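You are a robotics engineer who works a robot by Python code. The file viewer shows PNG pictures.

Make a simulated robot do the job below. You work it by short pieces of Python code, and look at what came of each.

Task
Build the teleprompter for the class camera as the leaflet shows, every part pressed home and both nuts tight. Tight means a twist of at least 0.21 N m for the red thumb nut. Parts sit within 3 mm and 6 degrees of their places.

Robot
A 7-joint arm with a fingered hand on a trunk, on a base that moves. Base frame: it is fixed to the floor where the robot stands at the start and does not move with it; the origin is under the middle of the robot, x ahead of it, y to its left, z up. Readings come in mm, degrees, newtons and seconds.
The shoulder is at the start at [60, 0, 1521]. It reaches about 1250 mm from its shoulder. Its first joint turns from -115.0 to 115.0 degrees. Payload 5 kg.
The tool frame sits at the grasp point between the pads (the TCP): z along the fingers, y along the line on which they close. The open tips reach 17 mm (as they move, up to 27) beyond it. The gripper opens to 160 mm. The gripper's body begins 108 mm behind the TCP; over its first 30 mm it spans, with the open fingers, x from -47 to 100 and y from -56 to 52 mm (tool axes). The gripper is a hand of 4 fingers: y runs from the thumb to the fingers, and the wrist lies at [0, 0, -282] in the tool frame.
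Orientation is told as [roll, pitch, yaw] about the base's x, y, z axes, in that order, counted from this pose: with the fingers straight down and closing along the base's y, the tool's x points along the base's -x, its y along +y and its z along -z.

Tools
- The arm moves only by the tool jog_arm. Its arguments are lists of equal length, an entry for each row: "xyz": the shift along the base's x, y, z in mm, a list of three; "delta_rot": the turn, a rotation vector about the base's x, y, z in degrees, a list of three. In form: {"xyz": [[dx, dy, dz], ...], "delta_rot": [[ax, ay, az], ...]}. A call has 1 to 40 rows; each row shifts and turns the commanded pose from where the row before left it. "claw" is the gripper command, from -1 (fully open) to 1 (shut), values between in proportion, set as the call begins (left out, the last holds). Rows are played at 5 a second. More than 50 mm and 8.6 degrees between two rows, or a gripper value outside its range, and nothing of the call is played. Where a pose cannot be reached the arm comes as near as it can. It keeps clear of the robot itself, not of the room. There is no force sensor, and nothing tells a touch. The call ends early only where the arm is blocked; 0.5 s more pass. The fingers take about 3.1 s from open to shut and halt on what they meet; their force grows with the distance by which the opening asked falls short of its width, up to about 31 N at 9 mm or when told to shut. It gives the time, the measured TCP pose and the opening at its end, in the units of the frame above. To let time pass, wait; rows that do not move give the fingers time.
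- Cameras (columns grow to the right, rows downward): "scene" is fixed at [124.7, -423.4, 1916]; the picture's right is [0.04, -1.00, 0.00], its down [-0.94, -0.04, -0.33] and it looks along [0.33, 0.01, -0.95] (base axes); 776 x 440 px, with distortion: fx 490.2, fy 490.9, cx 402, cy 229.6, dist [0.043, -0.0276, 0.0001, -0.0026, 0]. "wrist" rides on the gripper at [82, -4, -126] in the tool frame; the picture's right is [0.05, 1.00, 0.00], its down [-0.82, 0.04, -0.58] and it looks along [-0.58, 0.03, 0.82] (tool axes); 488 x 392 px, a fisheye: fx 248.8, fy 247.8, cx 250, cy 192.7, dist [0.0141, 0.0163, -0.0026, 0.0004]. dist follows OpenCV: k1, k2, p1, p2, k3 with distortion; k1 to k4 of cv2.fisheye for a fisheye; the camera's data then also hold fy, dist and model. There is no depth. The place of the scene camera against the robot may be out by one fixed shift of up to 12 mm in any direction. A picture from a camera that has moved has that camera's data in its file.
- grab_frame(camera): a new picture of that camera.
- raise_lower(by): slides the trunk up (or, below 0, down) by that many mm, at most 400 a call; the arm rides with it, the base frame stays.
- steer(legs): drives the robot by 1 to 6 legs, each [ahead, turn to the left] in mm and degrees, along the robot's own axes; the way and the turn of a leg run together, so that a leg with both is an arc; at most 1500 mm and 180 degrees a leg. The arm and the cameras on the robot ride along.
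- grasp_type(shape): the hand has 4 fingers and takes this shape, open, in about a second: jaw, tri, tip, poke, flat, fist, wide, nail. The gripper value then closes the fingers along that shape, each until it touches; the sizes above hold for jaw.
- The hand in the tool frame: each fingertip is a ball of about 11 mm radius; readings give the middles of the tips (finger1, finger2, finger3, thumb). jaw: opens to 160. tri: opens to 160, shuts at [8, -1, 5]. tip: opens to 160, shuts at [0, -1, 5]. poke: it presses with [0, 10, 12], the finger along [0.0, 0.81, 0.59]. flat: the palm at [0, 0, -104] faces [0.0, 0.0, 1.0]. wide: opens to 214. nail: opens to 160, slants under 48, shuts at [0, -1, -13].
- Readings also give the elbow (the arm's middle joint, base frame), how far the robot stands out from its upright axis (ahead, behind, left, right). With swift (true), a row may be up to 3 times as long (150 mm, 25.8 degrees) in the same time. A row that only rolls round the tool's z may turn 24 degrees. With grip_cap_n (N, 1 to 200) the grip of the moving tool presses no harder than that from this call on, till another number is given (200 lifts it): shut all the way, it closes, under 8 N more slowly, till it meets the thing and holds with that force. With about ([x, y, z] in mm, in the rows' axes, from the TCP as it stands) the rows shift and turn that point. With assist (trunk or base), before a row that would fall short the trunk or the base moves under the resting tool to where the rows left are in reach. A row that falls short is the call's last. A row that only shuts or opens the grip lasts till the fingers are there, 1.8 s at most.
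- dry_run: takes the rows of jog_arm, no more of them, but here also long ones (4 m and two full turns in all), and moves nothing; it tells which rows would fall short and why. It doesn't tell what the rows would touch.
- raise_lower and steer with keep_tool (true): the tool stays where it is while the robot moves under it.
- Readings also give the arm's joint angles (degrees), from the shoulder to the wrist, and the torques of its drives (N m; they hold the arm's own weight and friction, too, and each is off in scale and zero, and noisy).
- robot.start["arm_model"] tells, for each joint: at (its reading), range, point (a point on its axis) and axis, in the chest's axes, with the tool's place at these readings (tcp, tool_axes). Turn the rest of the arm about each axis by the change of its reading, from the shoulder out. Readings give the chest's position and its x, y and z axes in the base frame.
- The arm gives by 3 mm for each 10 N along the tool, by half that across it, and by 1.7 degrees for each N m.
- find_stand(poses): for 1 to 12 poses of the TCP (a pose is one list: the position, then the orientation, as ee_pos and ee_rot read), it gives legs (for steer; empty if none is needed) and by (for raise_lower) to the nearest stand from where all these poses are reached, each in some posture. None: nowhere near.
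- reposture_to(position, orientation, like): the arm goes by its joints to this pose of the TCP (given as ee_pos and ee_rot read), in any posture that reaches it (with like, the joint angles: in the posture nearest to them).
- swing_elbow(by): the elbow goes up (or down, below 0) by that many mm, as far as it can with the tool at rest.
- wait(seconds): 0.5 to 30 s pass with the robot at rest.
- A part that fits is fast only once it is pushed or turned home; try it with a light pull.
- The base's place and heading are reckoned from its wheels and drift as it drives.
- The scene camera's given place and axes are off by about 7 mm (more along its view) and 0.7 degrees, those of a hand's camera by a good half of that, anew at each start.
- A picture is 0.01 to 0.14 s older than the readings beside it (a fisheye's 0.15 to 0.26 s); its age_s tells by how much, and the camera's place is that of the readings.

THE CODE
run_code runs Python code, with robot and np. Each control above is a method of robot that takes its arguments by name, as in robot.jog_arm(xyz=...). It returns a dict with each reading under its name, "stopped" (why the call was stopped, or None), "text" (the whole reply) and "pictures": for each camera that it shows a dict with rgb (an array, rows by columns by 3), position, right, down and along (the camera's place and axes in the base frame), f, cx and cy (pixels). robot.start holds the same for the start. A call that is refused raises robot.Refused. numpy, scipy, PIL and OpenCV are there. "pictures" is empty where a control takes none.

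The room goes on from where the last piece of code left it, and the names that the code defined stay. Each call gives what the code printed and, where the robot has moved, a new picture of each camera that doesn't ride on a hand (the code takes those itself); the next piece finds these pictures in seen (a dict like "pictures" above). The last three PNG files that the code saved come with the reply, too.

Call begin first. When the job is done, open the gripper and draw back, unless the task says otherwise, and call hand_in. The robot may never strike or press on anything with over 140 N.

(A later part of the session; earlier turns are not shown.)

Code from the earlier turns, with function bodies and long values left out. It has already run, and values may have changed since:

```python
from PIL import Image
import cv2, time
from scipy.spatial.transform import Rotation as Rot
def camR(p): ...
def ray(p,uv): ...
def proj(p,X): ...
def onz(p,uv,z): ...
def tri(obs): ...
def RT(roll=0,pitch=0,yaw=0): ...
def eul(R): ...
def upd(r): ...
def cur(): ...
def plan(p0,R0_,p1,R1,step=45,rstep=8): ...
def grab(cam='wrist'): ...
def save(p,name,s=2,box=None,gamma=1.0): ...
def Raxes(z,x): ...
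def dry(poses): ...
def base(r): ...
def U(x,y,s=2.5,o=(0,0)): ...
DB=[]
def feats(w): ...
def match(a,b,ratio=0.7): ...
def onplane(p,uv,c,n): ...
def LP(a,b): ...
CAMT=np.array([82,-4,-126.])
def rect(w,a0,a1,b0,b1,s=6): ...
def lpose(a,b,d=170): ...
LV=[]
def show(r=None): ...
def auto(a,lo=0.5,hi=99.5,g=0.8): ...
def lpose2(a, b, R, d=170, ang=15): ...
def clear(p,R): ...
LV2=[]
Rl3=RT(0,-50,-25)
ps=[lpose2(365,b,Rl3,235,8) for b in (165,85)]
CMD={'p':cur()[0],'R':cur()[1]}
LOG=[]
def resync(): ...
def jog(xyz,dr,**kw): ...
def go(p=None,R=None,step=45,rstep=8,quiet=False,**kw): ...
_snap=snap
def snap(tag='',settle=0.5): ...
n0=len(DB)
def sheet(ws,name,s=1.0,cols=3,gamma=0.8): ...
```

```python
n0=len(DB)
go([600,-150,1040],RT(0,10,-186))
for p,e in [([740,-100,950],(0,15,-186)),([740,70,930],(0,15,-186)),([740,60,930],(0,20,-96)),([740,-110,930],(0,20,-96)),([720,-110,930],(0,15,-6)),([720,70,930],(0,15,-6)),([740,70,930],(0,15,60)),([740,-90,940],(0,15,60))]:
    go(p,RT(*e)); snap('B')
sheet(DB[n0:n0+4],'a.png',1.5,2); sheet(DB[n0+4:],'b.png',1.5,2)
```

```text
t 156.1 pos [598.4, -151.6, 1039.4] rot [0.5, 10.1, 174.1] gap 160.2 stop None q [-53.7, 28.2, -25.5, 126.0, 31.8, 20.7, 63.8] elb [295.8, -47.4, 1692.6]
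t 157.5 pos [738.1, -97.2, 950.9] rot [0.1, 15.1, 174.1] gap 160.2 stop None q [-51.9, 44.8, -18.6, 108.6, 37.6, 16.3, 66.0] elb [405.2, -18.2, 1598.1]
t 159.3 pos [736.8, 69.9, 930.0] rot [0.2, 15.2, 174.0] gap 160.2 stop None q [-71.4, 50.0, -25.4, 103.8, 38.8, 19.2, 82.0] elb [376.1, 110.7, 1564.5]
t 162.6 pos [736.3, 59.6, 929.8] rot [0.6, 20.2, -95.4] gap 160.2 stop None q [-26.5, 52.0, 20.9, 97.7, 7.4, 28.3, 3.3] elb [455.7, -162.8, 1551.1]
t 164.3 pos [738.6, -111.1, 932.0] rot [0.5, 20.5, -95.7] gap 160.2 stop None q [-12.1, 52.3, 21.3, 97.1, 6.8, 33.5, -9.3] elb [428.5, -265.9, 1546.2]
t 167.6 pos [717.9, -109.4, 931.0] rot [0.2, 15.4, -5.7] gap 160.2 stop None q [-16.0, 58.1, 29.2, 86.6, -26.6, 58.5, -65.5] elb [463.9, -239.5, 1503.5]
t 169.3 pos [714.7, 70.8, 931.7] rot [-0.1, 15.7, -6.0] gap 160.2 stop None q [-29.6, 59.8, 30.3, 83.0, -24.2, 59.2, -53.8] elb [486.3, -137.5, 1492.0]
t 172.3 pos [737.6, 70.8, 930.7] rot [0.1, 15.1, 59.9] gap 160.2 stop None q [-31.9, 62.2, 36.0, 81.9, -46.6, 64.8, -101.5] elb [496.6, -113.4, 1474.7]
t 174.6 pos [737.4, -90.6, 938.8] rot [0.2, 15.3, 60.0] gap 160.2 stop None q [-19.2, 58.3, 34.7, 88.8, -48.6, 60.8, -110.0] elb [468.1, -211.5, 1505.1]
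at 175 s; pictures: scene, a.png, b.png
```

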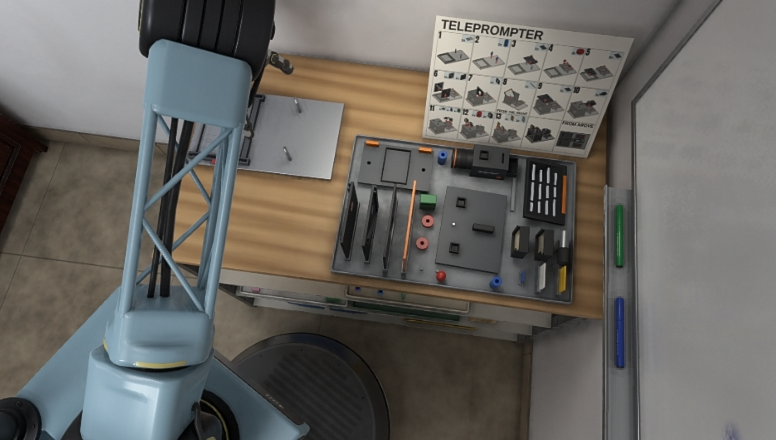

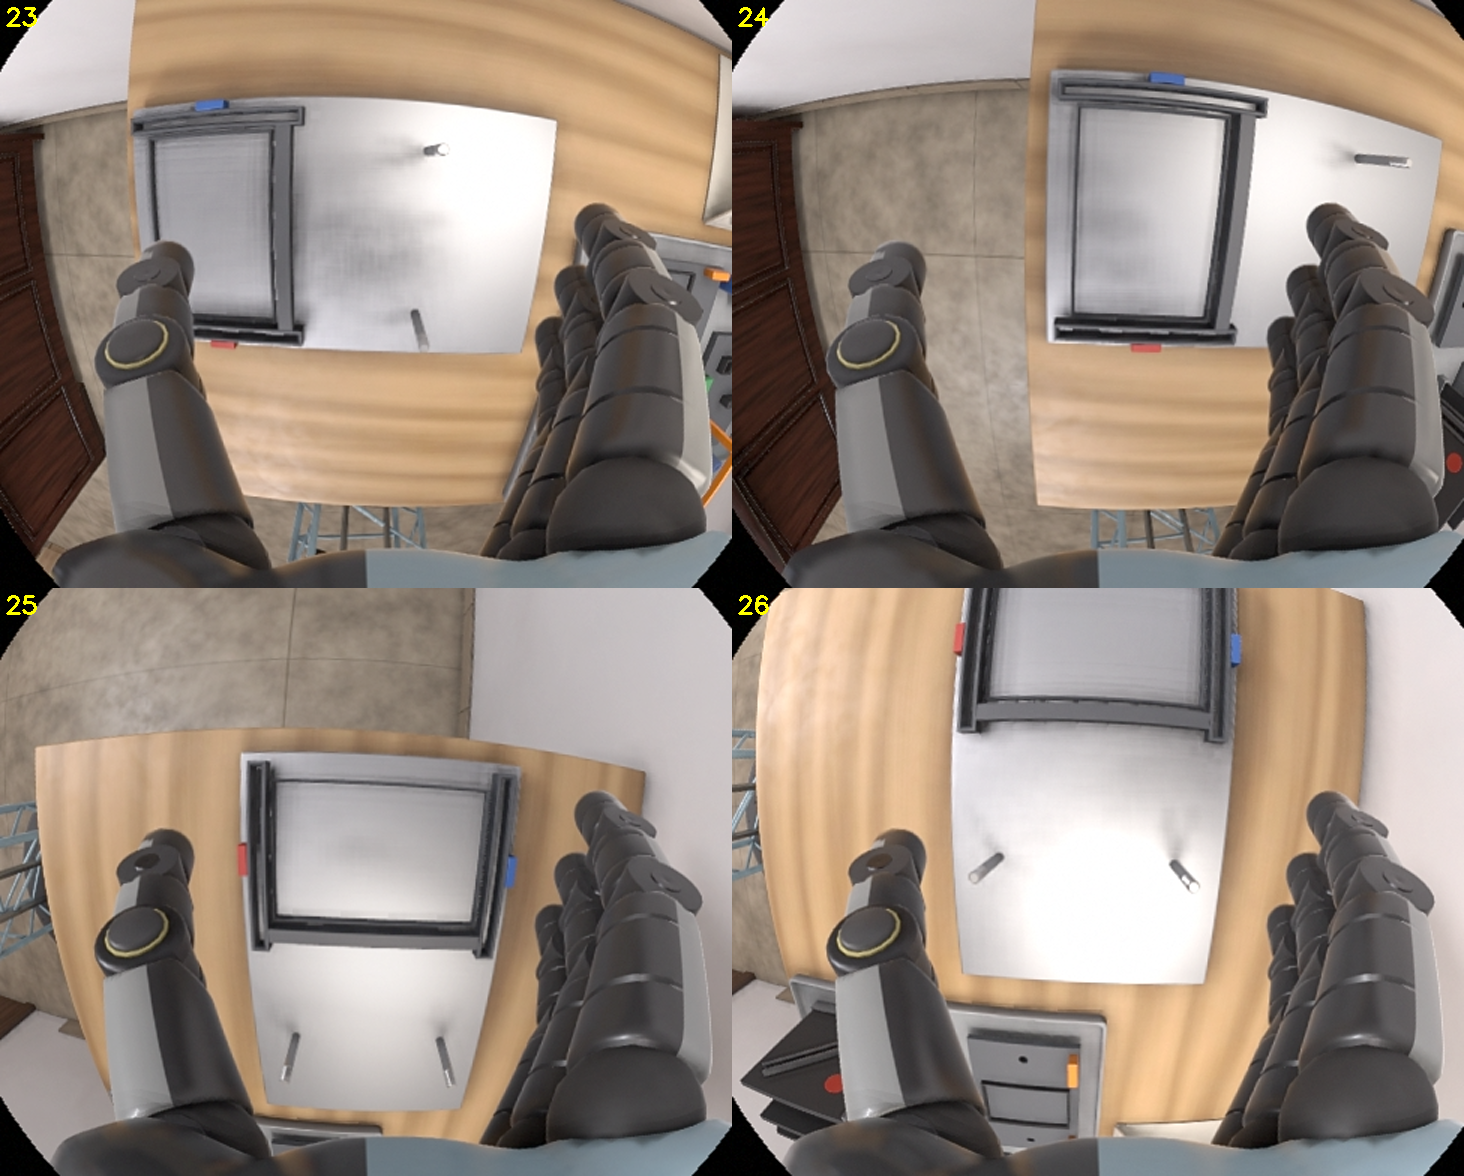

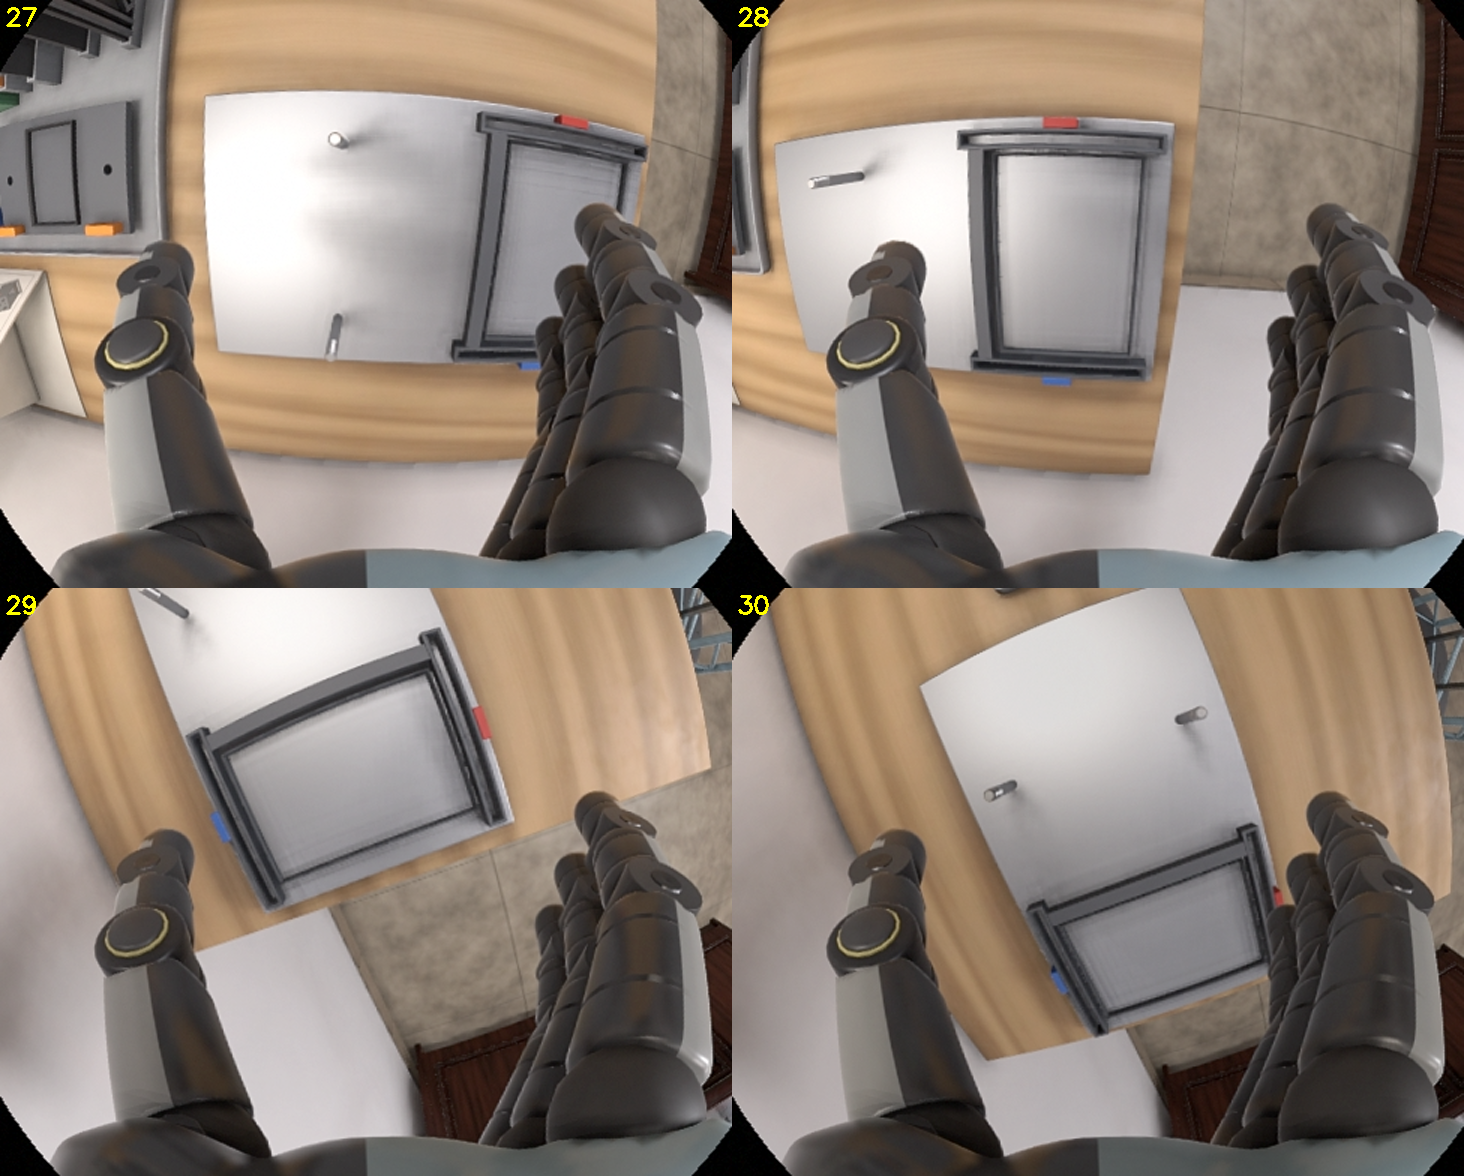

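```python
np.set_printoptions(precision=2)
def rv(R): return Rot.from_matrix(R).as_rotvec(degrees=True)
def mR(v): return Rot.from_rotvec(v,degrees=True).as_matrix()
RC0=Rot.from_matrix(np.array([d['ee_R'].T@camR(d) for d in DB])).mean().as_matrix()
TC0=np.mean([d['ee_R'].T@(d['position']-d['ee_pos']) for d in DB],0); print(TC0)
for d in DB[12:]:
    Rt=camR(d)@RC0.T; pt=d['position']-Rt@TC0
    print(d['id'],'ee-cmd',d['ee_pos']-d['cmd_p'],rv(d['ee_R']@d['cmd_R'].T),'cam-cmd',pt-d['cmd_p'],rv(Rt@d['cmd_R'].T))
stack=np.array([d['rgb'] for d in DB]).astype(float)
dark=(np.percentile(stack.mean(3),70,axis=0)<105)
m=np.zeros((392,488),np.uint8)
cv2.fillPoly(m,[np.array([(60,392),(60,230),(76,175),(98,156),(125,160),(135,190),(140,260),(180,360),(320,360),(352,280),(352,210),(368,175),(380,135),(410,130),(445,160),(475,210),(480,350),(488,350),(488,392)])],1)
m[360:]=1
yy,xx=np.mgrid[:392,:488]; m[np.hypot(xx-250,yy-192.7)>268]=1
MASK_OPEN=m.copy()
Image.fromarray((DB[20]['rgb']*(1-0.6*m[...,None])).astype(np.uint8)).resize((976,784)).save('a.png')
```

```text
[  82.52   -3.74 -125.04]
12 ee-cmd [-1.   0.6  0.4] [0.4  0.16 0.1 ] cam-cmd [-1.13  2.54  0.19] [ 0.42  0.21 -0.09]
13 ee-cmd [-3.5  1.   0.3] [ 0.51  0.25 -0.23] cam-cmd [-3.32  1.68  1.46] [ 0.49  0.24 -0.01]
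14 ee-cmd [-1.  -0.7  0.4] [ 0.42  0.26 -0.  ] cam-cmd [-2.98  1.3  -0.33] [ 0.51  0.22 -0.17]
15 ee-cmd [-1.2  1.1  0.9] [ 0.5   0.15 -0.23] cam-cmd [-2.12  1.74  0.29] [ 0.38  0.32 -0.1 ]
16 ee-cmd [-2.2 -1.8  2.2] [ 0.4   0.16 -0.1 ] cam-cmd [-2.53 -1.22  0.93] [ 0.38  0.29 -0.03]
17 ee-cmd [-4.7  0.   0.9] [ 0.51  0.17 -0.05] cam-cmd [-4.2   1.23 -0.22] [0.52 0.13 0.02]
18 ee-cmd [-2.5 -1.8  1.7] [ 0.45 -0.53  0.17] cam-cmd [-3.46 -1.04  0.88] [ 0.34 -0.6   0.23]
19 ee-cmd [-1.4  1.3 -2.5] [ 0.34 -0.62  0.04] cam-cmd [-3.54  0.2  -1.1 ] [ 0.32 -0.51  0.16]
20 ee-cmd [-3.4  0.1 -0.5] [-0.17 -0.54  0.27] cam-cmd [-5.81  0.87 -1.  ] [-0.17 -0.62  0.21]
21 ee-cmd [-2.7 -0.1 -0. ] [-0.16 -0.59  0.08] cam-cmd [-5.44  2.06  0.92] [-0.19 -0.58  0.19]
22 ee-cmd [-1.8 -2.4 -1.6] [-0.32 -0.27  0.15] cam-cmd [-5.03  0.87 -0.65] [-0.29 -0.17  0.14]
23 ee-cmd [-1.6  2.7  0.7] [-0.02 -0.2  -0.  ] cam-cmd [-2.86  3.69 -0.07] [-0.1  -0.17 -0.02]
24 ee-cmd [-3.2 -0.2  0.4] [-0.02 -0.2  -0.  ] cam-cmd [-3.83  1.68  1.48] [-0.14 -0.1  -0.01]
25 ee-cmd [-3.9 -0.3 -0.2] [ 0.25 -0.5   0.13] cam-cmd [-4.22  0.95  1.68] [ 0.17 -0.47  0.01]
26 ee-cmd [-1.1 -1.7  0.9] [ 0.25 -0.5   0.13] cam-cmd [-3.09  0.46  0.57] [ 0.33 -0.45  0.13]
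27 ee-cmd [-2.3  0.9  0.9] [0.35 0.57 0.02] cam-cmd [-3.66  1.19 -0.02] [0.24 0.34 0.03]
28 ee-cmd [-4.9  0.9  1.7] [ 0.22  0.28 -0.05] cam-cmd [-4.52  1.52  1.06] [0.19 0.36 0.11]
29 ee-cmd [-2.5  0.6  0.7] [-0.16  0.32 -0.05] cam-cmd [-1.91  1.52  0.08] [-0.17  0.43 -0.14]
30 ee-cmd [-2.7 -0.3 -1.3] [-0.16  0.32 -0.05] cam-cmd [-1.8  -0.08 -1.1 ] [-0.16  0.38 -0.15]
at 175 s; pictures: a.png
```

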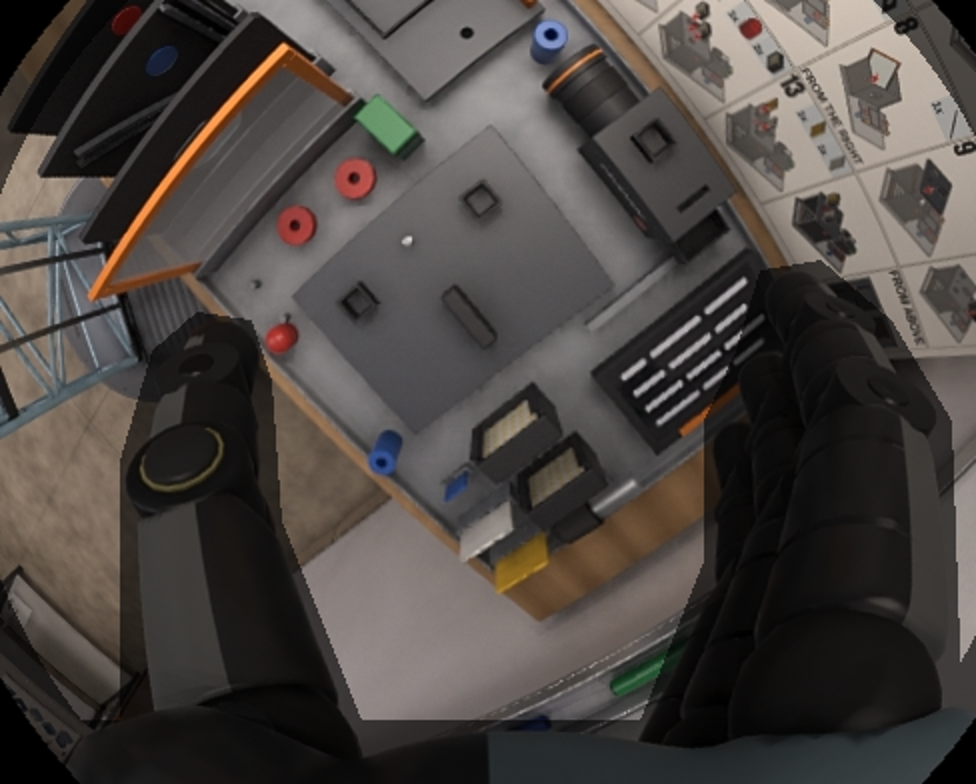

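```python
from scipy.optimize import least_squares
from scipy.sparse import lil_matrix
sift=cv2.SIFT_create(contrastThreshold=0.012,edgeThreshold=8)
def feats(w,mask=None):
    if 'kp2' not in w:
        g=cv2.cvtColor(w['rgb'],cv2.COLOR_RGB2GRAY); g=(255*(g/255.)**0.7).astype(np.uint8); g=cv2.resize(g,None,fx=2,fy=2,interpolation=cv2.INTER_CUBIC)
        mk=cv2.resize(1-(MASK_OPEN if mask is None else mask),None,fx=2,fy=2,interpolation=cv2.INTER_NEAREST)
        k,d=sift.detectAndCompute(g,mk)
        sel=[i for i,x in enumerate(k) if x.size<24]
        w['kp2']=np.array([k[i].pt for i in sel])/2-0.25-0.125; d=d[sel]; d=np.sqrt(d/d.sum(1,keepdims=True)); w['de2']=d.astype(np.float32)
    return w['kp2'],w['de2']
def pairmatch(a,b,tol=0.02,ratio=0.8):
    ka,da=feats(a);kb,db=feats(b)
    ra=ray(a,ka);rb=ray(b,kb); t=b['position']-a['position']; t/=np.linalg.norm(t)
    nrm=np.cross(t,ra); nrm/=np.linalg.norm(nrm,axis=1)[:,None]
    E=np.abs(nrm@rb.T)
    D=np.sqrt(np.maximum(2-2*da@db.T,0)); D[E>tol]=2
    o=np.argsort(D,1)[:,:2]; out=[]
    for i,(j,k) in enumerate(o):
        if D[i,j]<0.42 and D[i,j]<ratio*D[i,k] and np.argmin(D[:,j])==i:
            X,e=tri([(a,ka[i]),(b,kb[j])])
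            if 740<X[2]<1100 and 300<X[0]<1050 and -950<X[1]<220: out.append((i,j))
    return out
def tracks(ids):
    par={}
    def f(x):
        while par.setdefault(x,x)!=x: x=par[x]
        return x
    for ii,i in enumerate(ids):
        for j in ids[ii+1:]:
            if np.linalg.norm(DB[i]['position']-DB[j]['position'])>420: continue
            for x,y in pairmatch(DB[i],DB[j]): par[f((i,x))]=f((j,y))
    G={}
    for x in list(par): G.setdefault(f(x),[]).append(x)
    T=[]
    for g in G.values():
        o={}
        for i,k in g: o.setdefault(i,[]).append(DB[i]['kp2'][k])
        ob=[(i,v[0]) for i,v in o.items() if np.ptp(np.array(v),axis=0).max()<0.5]
        if len(ob)<3: continue
        X,e=tri([(DB[i],uv) for i,uv in ob])
        if np.abs(e).max()<7: T.append((X,ob))
    return T
t0=time.time(); ids=list(range(0,len(DB))); TR=tracks(ids); print(len(TR),time.time()-t0)
print(np.bincount([i for X,ob in TR for i,uv in ob]))
```

```text
2378 38.93153691291809
[780 664 650 704 249 267 601 626 698 974 922 815 513 351 274 541 212 405 177 427 521 152 105  28  21  27  40  29  23  29  31]
at 175 s; pictures: none, as the robot has not moved
```

```python
KD=np.array(DB[0]['dist']); INTR=np.array([248.8,247.8,250,192.7])
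def fproj(c,intr=None):
    intr=INTR if intr is None else intr
    r=np.hypot(c[...,0],c[...,1]); t=np.arctan2(r,c[...,2])
    td=t*(1+KD[0]*t**2+KD[1]*t**4+KD[2]*t**6+KD[3]*t**8)/np.maximum(r,1e-9)
    return np.stack([intr[2]+intr[0]*td*c[...,0],intr[3]+intr[1]*td*c[...,1]],-1)
TCN=np.array([82.3,-3.8,-125.5])
def toolmeas(d):
    Rt=camR(d)@RC0.T; Rt=Rot.from_matrix(Rt).as_matrix(); pt=d['position']-Rt@TC0
    R=Rot.from_matrix(np.array([Rt,d['ee_R']])).mean().as_matrix()
    return (pt+d['ee_pos'])/2,R
def BA(ids,TR,free_intr=False,sp=1.0,sr=0.1,iters=12,he0=None):
    idx={i:k for k,i in enumerate(ids)}; nv=len(ids)
    P0=np.array([toolmeas(DB[i])[0] for i in ids]); Rm=np.array([toolmeas(DB[i])[1] for i in ids])
    X=np.array([t[0] for t in TR]); oi=np.array([idx[i] for t in TR for i,uv in t[1]]); op=np.array([k for k,t in enumerate(TR) for _ in t[1]]); ouv=np.array([uv for t in TR for i,uv in t[1]])
    g=np.zeros(10); V=np.zeros((nv,6))
    def res(g,V,X):
        Rt=Rot.from_rotvec(V[:,3:],degrees=True).as_matrix()@Rm; pt=P0+V[:,:3]
        Rc=Rt@(mR(g[3:6])@RC0); pc=pt+Rt@(TC0+g[:3])
        c=np.einsum('nij,ni->nj',Rc[oi],X[op]-pc[oi])
        return fproj(c,INTR+g[6:10])-ouv
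    from scipy.sparse import csr_matrix,diags,vstack
    from scipy.sparse.linalg import spsolve
    no=len(oi); N=10+6*nv+3*len(X)
    for it in range(iters):
        r=res(g,V,X); e=np.linalg.norm(r,axis=1); sc=max(0.35,3*0.6**it); wgt=1/(1+(e/sc)**2)/0.3**2
        rows=[];cols=[];vals=[]
        def add(J,c):
            for a in range(2): rows.append(np.arange(no)*2+a); cols.append(c+np.zeros(no,int)); vals.append(J[:,a])
        for k in range(10):
            d=np.zeros(10); d[k]=1e-3; add((res(g+d,V,X)-r)/1e-3,k)
        for k in range(6):
            d=np.zeros(6); d[k]=1e-3; add((res(g,V+d,X)-r)/1e-3,10+6*oi+k)
        for k in range(3):
            d=np.zeros(3); d[k]=1e-3; add((res(g,V,X+d)-r)/1e-3,10+6*nv+3*op+k)
        J=csr_matrix((np.concatenate(vals),(np.concatenate(rows),np.concatenate(cols))),shape=(2*no,N))
        W=diags(np.repeat(wgt,2))
        pri=np.r_[[1/4.**2]*3,[1/0.5**2]*3,[1/2.**2 if free_intr else 1e6]*4,np.tile([1/sp**2]*3+[1/sr**2]*3,nv),np.zeros(3*len(X))]
        x=np.r_[g,V.ravel(),np.zeros(3*len(X))]
        H=(J.T@W@J+diags(pri+1e-6)).tocsr(); b=-(J.T@(W@r.ravel())+pri*x)
        nc=10+6*nv; A=H[:nc,:nc].toarray(); B=H[:nc,nc:]; C=H[nc:,nc:]
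        Cb=np.zeros((len(X),3,3)); Cc=C.tocoo(); Cb[Cc.row//3,Cc.row%3,Cc.col%3]=Cc.data
        from scipy.sparse import bsr_matrix
        Ci=bsr_matrix((np.linalg.inv(Cb),np.arange(len(X)),np.arange(len(X)+1))).tocsr()
        S=A-(B@Ci@B.T).toarray(); dx=np.linalg.solve(S,b[:nc]-B@(Ci@b[nc:])); dX=Ci@(b[nc:]-B.T@dx)
        g=g+dx[:10]; V=V+dx[10:].reshape(nv,6); X=X+dX.reshape(-1,3)
    e=np.linalg.norm(res(g,V,X),axis=1)
    print('median err',np.median(e),'g',g,'sd',np.sqrt(np.diag(np.linalg.inv(S)))[:10]); print('V std',V.std(0))
    return g,V,X,P0,Rm,e,op
o1=BA(ids,TR,False); o2=BA(ids,TR,True)
print(np.c_[ids,o1[1]])
```

```text
median err 0.19015035759949048 g [ 0.51 -0.21  3.77  0.35  0.05 -0.23  0.   -0.    0.    0.  ] sd [0.23 0.24 0.45 0.02 0.03 0.04 0.   0.   0.   0.  ]
V std [0.42 0.53 0.44 0.05 0.04 0.05]
median err 0.18857483531662764 g [ 0.23  0.01  3.62  0.27 -0.04 -0.28  0.03 -0.11  0.52  0.6 ] sd [0.25 0.25 0.47 0.04 0.04 0.04 0.12 0.12 0.21 0.18]
V std [0.4  0.5  0.44 0.05 0.04 0.05]
[[ 0.   -0.03 -0.72 -0.62  0.14  0.   -0.03]
 [ 1.   -0.6   0.15  0.38 -0.   -0.09 -0.  ]
 [ 2.   -0.52 -0.11  0.3  -0.01 -0.04  0.03]
 [ 3.    0.63  1.18  0.45 -0.05 -0.08 -0.02]
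 [ 4.    0.24 -0.19  0.34  0.06 -0.06  0.09]
 [ 5.    0.46  0.18 -0.2  -0.01 -0.07 -0.05]
 [ 6.    0.16 -0.14 -0.72 -0.02  0.02 -0.01]
 [ 7.   -0.29 -0.1   0.08 -0.01  0.02  0.07]
 [ 8.    0.06 -0.22 -0.44  0.01  0.03 -0.01]
 [ 9.    0.69  0.11  0.12 -0.05 -0.03 -0.02]
 [10.   -0.17  0.25  0.17 -0.05 -0.03 -0.02]
 [11.   -0.15 -0.51 -0.02 -0.02  0.07 -0.02]
 [12.   -0.11 -0.32  0.07  0.13  0.05 -0.04]
 [13.    0.27 -0.49  0.29 -0.06  0.03  0.04]
 [14.    0.2   1.59  0.76 -0.04  0.07 -0.01]
 [15.    0.06 -0.06 -0.53  0.03 -0.01  0.1 ]
 [16.    0.17  0.1  -0.77  0.02  0.02 -0.01]
 [17.    0.36 -0.71 -0.46  0.03  0.05 -0.05]
 [18.   -0.14  0.14 -0.39 -0.09  0.07 -0.04]
 [19.   -1.18 -0.78 -0.18  0.06  0.01  0.12]
 [20.    0.49  0.86  0.12 -0.04 -0.01 -0.08]
 [21.    0.27 -0.04 -0.11  0.04 -0.04 -0.07]
 [22.   -0.03  0.55 -0.05 -0.02 -0.03 -0.09]
 [23.   -0.21 -0.52 -0.   -0.01 -0.03  0.04]
 [24.    0.08  0.39  0.32  0.01 -0.01  0.03]
 [25.    0.43  0.38  0.16  0.02  0.01  0.06]
 [26.    0.11 -0.53  0.34 -0.04  0.01 -0.03]
 [27.    0.47 -0.45  0.05 -0.05  0.03  0.04]
 [28.   -0.37  0.01 -0.76 -0.02 -0.02 -0.02]
 [29.   -0.74 -0.2   0.03 -0.02  0.06 -0.  ]
 [30.   -0.6   0.22  1.25  0.03 -0.02  0.04]]
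at 175 s; pictures: none, as the robot has not moved
```

```python
g,V,XM,P0,Rm,e,op=o1
TC=TC0+g[:3]; RC=mR(g[3:6])@RC0
def setpose(w,pt,Rt):
    w['tp']=np.array(pt); w['tR']=Rt; Rc=Rt@RC
    if 'raw' not in w: w['raw']={k:w[k] for k in('position','right','down','along')}
    w['position']=pt+Rt@TC; w['right'],w['down'],w['along']=Rc.T
_tm=toolmeas
def toolmeas(d):
    if 'raw' in d:
        dd=dict(d); dd.update(d['raw']); return _tm(dd)
    return _tm(d)
for k,i in enumerate(ids): setpose(DB[i],P0[k]+V[k,:3],mR(V[k,3:])@Rm[k])
dp=np.array([d['tp']-d['cmd_p'] for d in DB[12:]]); dR=Rot.from_matrix(np.array([d['cmd_R'].T@d['tR'] for d in DB[12:]])).mean().as_matrix()
print(dp.mean(0),dp.std(0),rv(dR))
for d in DB[12:]: print(d['id'],d['tp']-d['cmd_p']-dp.mean(0),rv(d['tR']@(d['cmd_R']@dR).T),d['chest'])
CMD['p']=CMD['p']+dp.mean(0); CMD['R']=CMD['R']@dR
# map for relocalising
good=np.array([np.median(e[op==k])<0.5 for k in range(len(TR))])
print(good.sum()); print(np.histogram(XM[good,2],bins=np.arange(740,960,10)))
```

```text
[-3.    0.56  0.3 ] [0.96 1.05 0.8 ] [-0.3   0.34 -0.11]
12 [1.82 0.7  0.06] [ 0.19 -0.07 -0.06] [ -11.7  -80.9 1273.2]
13 [-0.14  0.28  0.87] [ 0.08 -0.04 -0.1 ] [ -11.8  -80.9 1273.2]
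14 [1.21 1.33 0.5 ] [ 0.08  0.   -0.12] [ -11.8  -80.9 1273.2]
15 [ 1.4   0.8  -0.23] [ 0.12 -0.08 -0.09] [ -11.8  -80.8 1273.2]
16 [ 0.8  -1.97  0.5 ] [ 0.06 -0.06 -0.11] [ -11.7  -80.7 1273.2]
17 [-1.09 -0.65 -0.42] [ 0.07  0.22 -0.09] [ -11.7  -80.7 1273.2]
18 [-0.12 -1.84  0.6 ] [-0.   -0.14  0.14] [ -12.2  -81.3 1272. ]
19 [-0.65 -0.59 -2.28] [ 0.08 -0.2   0.2 ] [ -12.3  -81.3 1272. ]
20 [-1.11  0.79 -0.93] [-0.19 -0.12  0.13] [ -12.3  -81.4 1271.8]
21 [-0.8   0.37  0.05] [ 0.22 -0.31  0.02] [ -12.3  -81.3 1271.8]
22 [-0.44 -0.77 -1.47] [0.02 0.07 0.01] [ -12.3  -81.3 1271.8]
23 [0.56 2.12 0.01] [ 0.28  0.1  -0.  ] [ -12.   -81.  1272.2]
24 [-0.43  0.57  0.96] [ 0.28  0.14 -0.  ] [ -12.1  -81.  1272.2]
25 [-0.63  0.15  0.6 ] [-0.08 -0.12  0.13] [ -12.1  -81.  1272.2]
26 [ 1.01 -1.71  0.79] [-0.06 -0.11  0.1 ] [ -12.1  -81.1 1272.1]
27 [0.49 0.03 0.19] [-0.11  0.18  0.04] [ -12.1  -81.1 1272.1]
28 [-2.08  0.66  0.32] [-0.16 -0.   -0.01] [ -12.1  -81.1 1272.1]
29 [0.05 0.29 0.13] [-0.05 -0.01 -0.13] [ -12.7  -82.  1272.7]
30 [ 0.15 -0.54 -0.24] [ 0.   -0.11 -0.09] [ -12.8  -82.  1272.8]
2100
(array([  0,   1,   1,  14,  33, 112, 106, 113, 148, 160,  55, 106, 155, 121,  81, 148, 125,  31,  35,  92,  24]), array([740, 750, 760, 770, 780, 790, 800, 810, 820, 830, 840, 850, 860, 870, 880, 890, 900, 910, 920, 930, 940, 950]))
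at 175 s; pictures: none, as the robot has not moved
```

```python
import pickle
def zoom(ws,X,half=25,px=360,over=None,cols=4,name='a.png',gamma=0.7,up=None,au=True):
    """virtual pinhole close-ups centred on X, +-half mm; over: list of polylines"""
    X=np.array(X,float); ims=[]; cams=[]
    for w in ws:
        z=X-w['position']; D=np.linalg.norm(z); z/=D
        dn=-np.array(up,float) if up is not None else -w['down']
        x=np.cross(dn,z); x/=np.linalg.norm(x); y=np.cross(z,x)
        f=px/2/(half/D); u,v=np.meshgrid(np.arange(px)-px/2,np.arange(px)-px/2)
        P=w['position']+(z*f+u[...,None]*x+v[...,None]*y)
        uv=proj(w,P.reshape(-1,3)).reshape(px,px,2).astype(np.float32)
        im=cv2.remap(w['rgb'],uv[...,0],uv[...,1],cv2.INTER_CUBIC)
        im=auto(im,0.2,99.8,gamma) if au else (255*(im/255.)**gamma).astype(np.uint8)
        im=np.ascontiguousarray(im)
        for k,pl in enumerate(over or []):
            col=(0,255,0)
            if isinstance(pl,tuple): pl,col=pl
            c=np.array(pl,float).reshape(-1,3)-w['position']; q=np.stack([c@x,c@y],1)/(c@z)[:,None]*f+px/2
            if len(q)==1: cv2.drawMarker(im,tuple(np.round(q[0]).astype(int)),col,cv2.MARKER_CROSS,9,1)
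            else: cv2.polylines(im,[np.round(q*16).astype(np.int32)],False,col,1,cv2.LINE_AA,4)
        cv2.putText(im,str(w.get('id','s')),(3,16),0,0.55,(255,255,0),2); ims.append(im); cams.append((w,x,y,z,f))
    cols=min(cols,len(ims))
    while len(ims)%cols: ims.append(np.zeros_like(ims[0]))
    Image.fromarray(np.vstack([np.hstack(ims[i:i+cols]) for i in range(0,len(ims),cols)])).save(name)
    ZM[name]=(cams,px,cols)
ZM={}
def zpt(name,U_,V_):
    cams,px,cols=ZM[name]; k=int(V_//px)*cols+int(U_//px); w,x,y,z,f=cams[k]
    return w,proj(w,w['position']+z*f+(U_%px-px/2)*x+(V_%px-px/2)*y)
def ztri(name,*pts):
    X,e=tri([zpt(name,*p) for p in pts]); print(X,'res',np.abs(e).max()); return X
def visible(X,ws,margin=8,maxd=450):
    o=[]
    for w in ws:
        uv=proj(w,X)
        if margin<uv[0]<488-margin and margin<uv[1]<392-margin and not MASK_OPEN[int(uv[1]),int(uv[0])] and np.linalg.norm(X-w['position'])<maxd: o.append(w)
    return sorted(o,key=lambda w:np.linalg.norm(X-w['position']))
def Sh(k,x,y,s=1.5):  # pixel in the 2x2 sheets above
    return DB[k],((x%732)/s-0.33,(y%588)/s-0.33)
for n,ob in dict(
 cFR=[Sh(23,522,352),Sh(26,963,973),Sh(27,205,96),Sh(25,268,1103),Sh(28,776,143)],
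 cBR=[Sh(23,556,121),Sh(26,1204,983),Sh(27,218,350),Sh(25,461,1109),Sh(30,920,686)],
 cFL=[Sh(24,1048,343),Sh(25,241,753),Sh(28,1174,122),Sh(29,514,820)],
 cBL=[Sh(24,1051,70),Sh(25,521,767),Sh(28,1152,380),Sh(29,266,910)],
 stN=[Sh(23,423,346),Sh(26,975,878),Sh(27,335,139),Sh(28,812,184),Sh(30,1202,712)],
 stF=[Sh(23,442,149),Sh(26,1194,885),Sh(27,331,356),Sh(24,1409,162),Sh(30,990,795)]).items():
    X,e=tri(ob); print(n,X,np.abs(e).max())
```

```text
cFR [ 604.9  -233.63  790.41] 0.8
cBR [ 819.33 -252.04  794.58] 0.8
cFL [639.68 124.87 793.84] 0.8
cBL [856.94 105.12 787.72] 1.6
stN [ 655.53 -128.43  856.01] 1.6
stF [ 791.01 -141.32  857.57] 0.9
at 175 s; pictures: none, as the robot has not moved
```

```python
BV=DB[23:31]
zoom(visible([655.5,-128.4,830],BV),[655.5,-128.4,828],45,360,name='a.png',up=[0,0,1.])
zoom(visible([645,-10,800],BV),[645,-10,800],35,360,name='b.png')
zoom(visible([655,110,800],BV),[655,110,800],35,360,name='c.png')
```

```text
at 175 s; pictures: a.png, b.png, c.png
```

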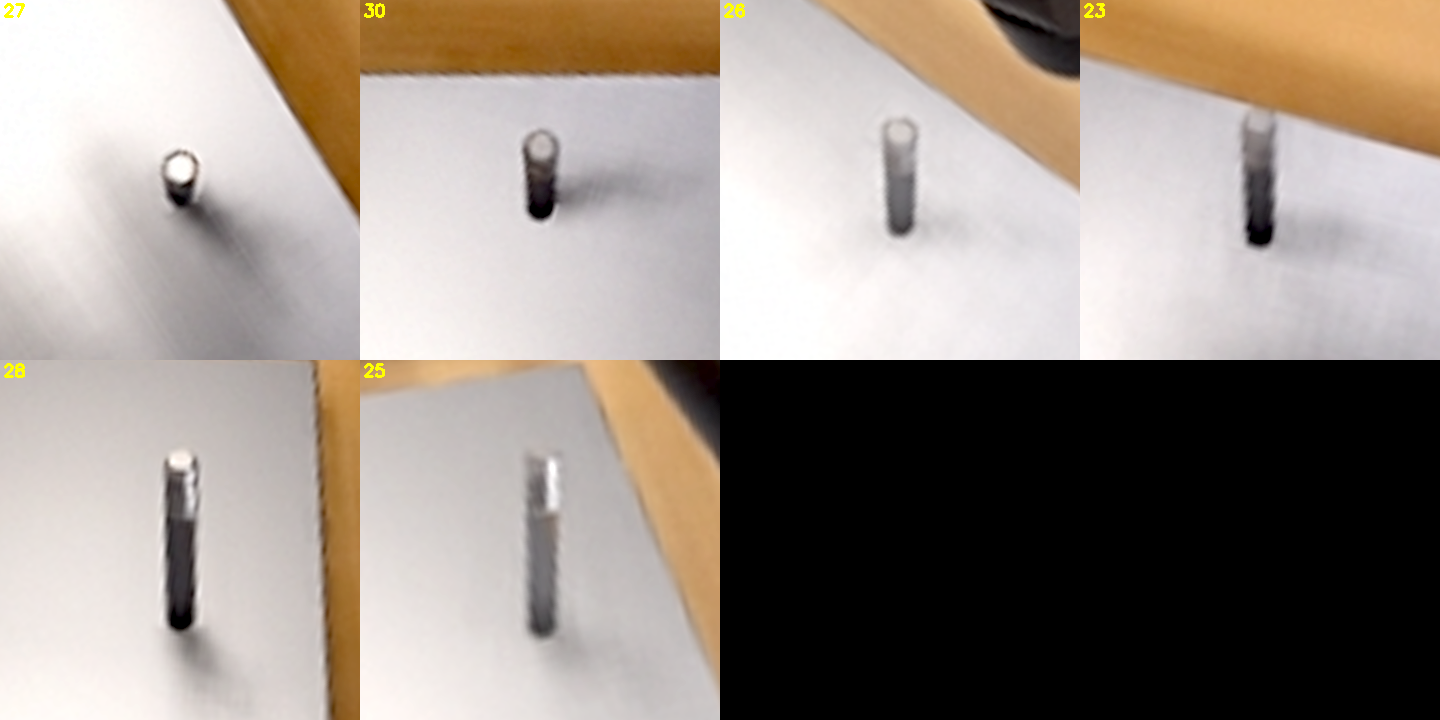

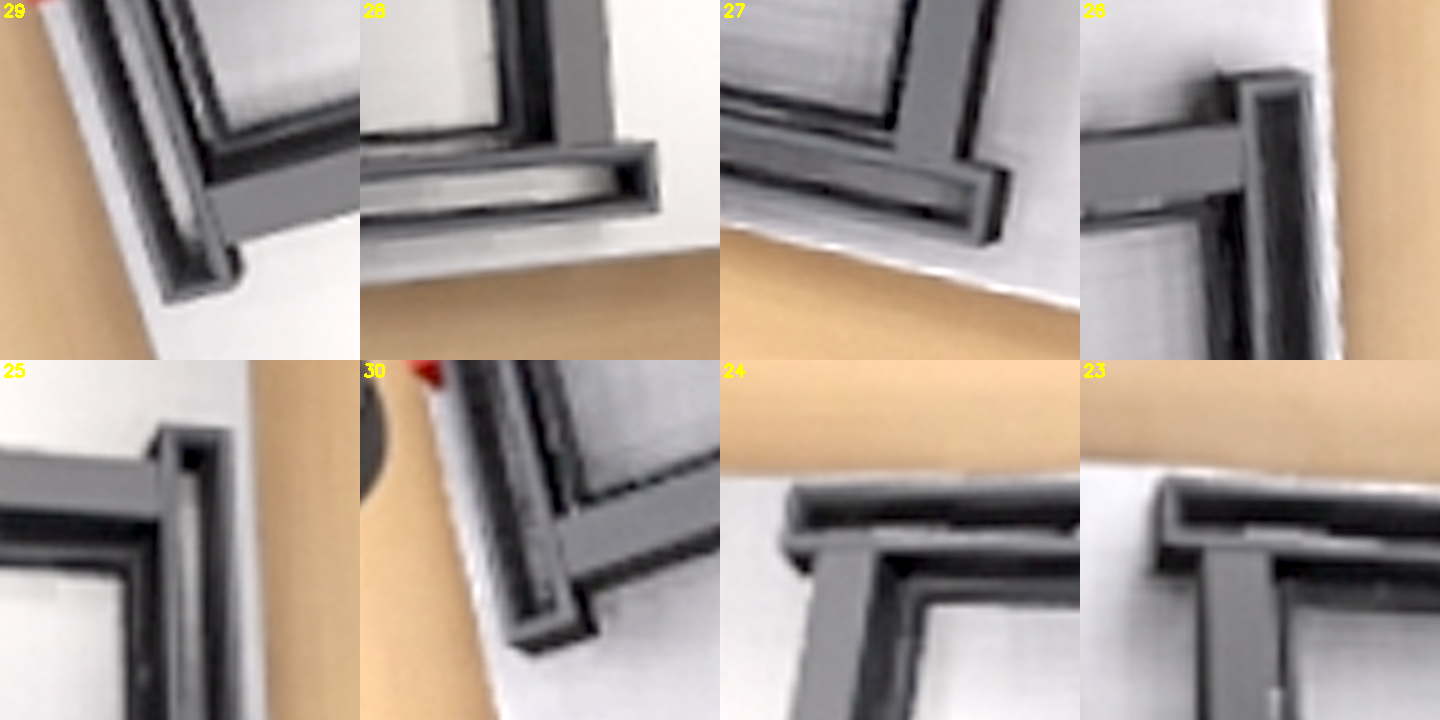

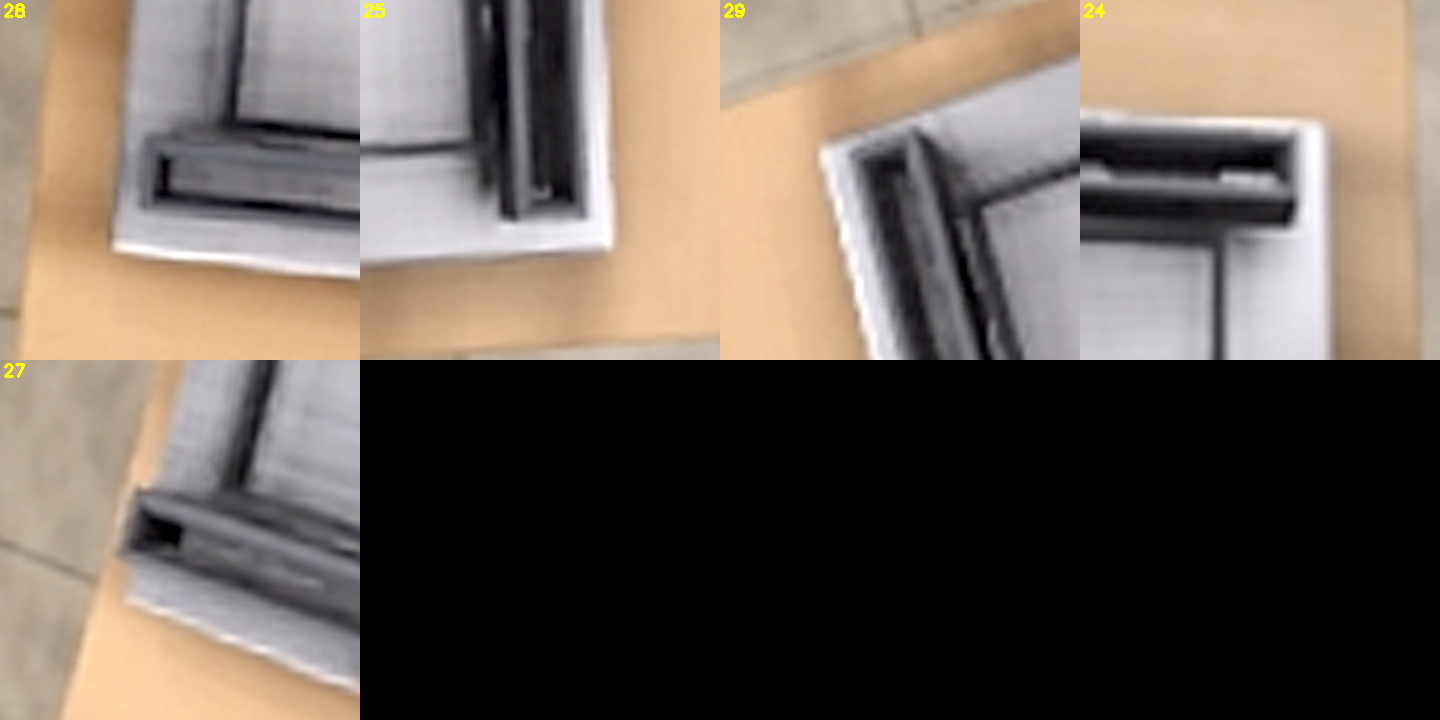

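```python
TV=DB[12:23]
def S1(k,x,y): return DB[k],(x%488,y%392)
pts={}
for n,ob in dict(
 sp1=[S1(13,781,72),S1(14,1139,81),S1(18,153,225),S1(19,612,101),S1(21,272,613),S1(20,1168,228)],
 sp2=[S1(14,1238,276),S1(15,230,571),S1(18,354,142),S1(21,168,402),S1(22,808,399),S1(20,1250,18)],
 nut1=[S1(12,391,41),S1(14,1266,138),S1(15,256,413),S1(18,198,114),S1(20,1124,113),S1(21,160,558)],
 nut2=[S1(12,386,76),S1(14,1258,176),S1(15,248,450),S1(18,237,119),S1(20,1153,90),S1(21,161,522)],
 cap=[S1(13,862,87),S1(14,1232,84),S1(18,150,149),S1(19,624,18),S1(20,1116,170),S1(21,194,603)],
 lidpeg=[S1(12,348,67),S1(13,842,171),S1(14,1211,172),S1(15,203,448),S1(18,234,162),S1(19,713,22),S1(21,203,524)],
 peg=[S1(13,884,101),S1(14,1265,96),S1(18,145,117),S1(21,167,593)],
 plh1=[S1(15,262,543),S1(16,645,608),S1(18,330,107),S1(21,143,434),S1(22,774,423)],
 plh2=[S1(15,352,550),S1(16,725,611),S1(18,332,21),S1(21,66,445),S1(22,677,418)],
 ).items():
    X,e=tri(ob); pts[n]=X; print(n,X,np.abs(e).max())
zoom(visible(pts['nut1'],TV)[:8],pts['nut1'],45,360,name='a.png',up=[0,0,1.])
zoom(visible(pts['cap'],TV)[:8],pts['cap'],35,360,name='b.png',up=[0,0,1.])
zoom(visible(pts['sp2'],TV)[:8],pts['sp2']-[0,0,15],45,360,name='c.png',up=[0,0,1.])
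```

```text
sp1 [ 354.79 -627.11  814.41] 1.9
sp2 [ 667.42 -505.13  821.65] 2.2
nut1 [ 447.21 -458.78  796.22] 1.0
nut2 [ 502.94 -471.53  798.96] 1.4
cap [ 368.97 -504.1   799.27] 1.2
lidpeg [ 494.87 -534.3   801.85] 3.3
peg [ 383.06 -459.06  800.83] 10.6
plh1 [ 634.31 -458.72  806.24] 2.4
plh2 [ 648.31 -324.81  803.65] 0.9
at 175 s; pictures: a.png, b.png, c.png
```

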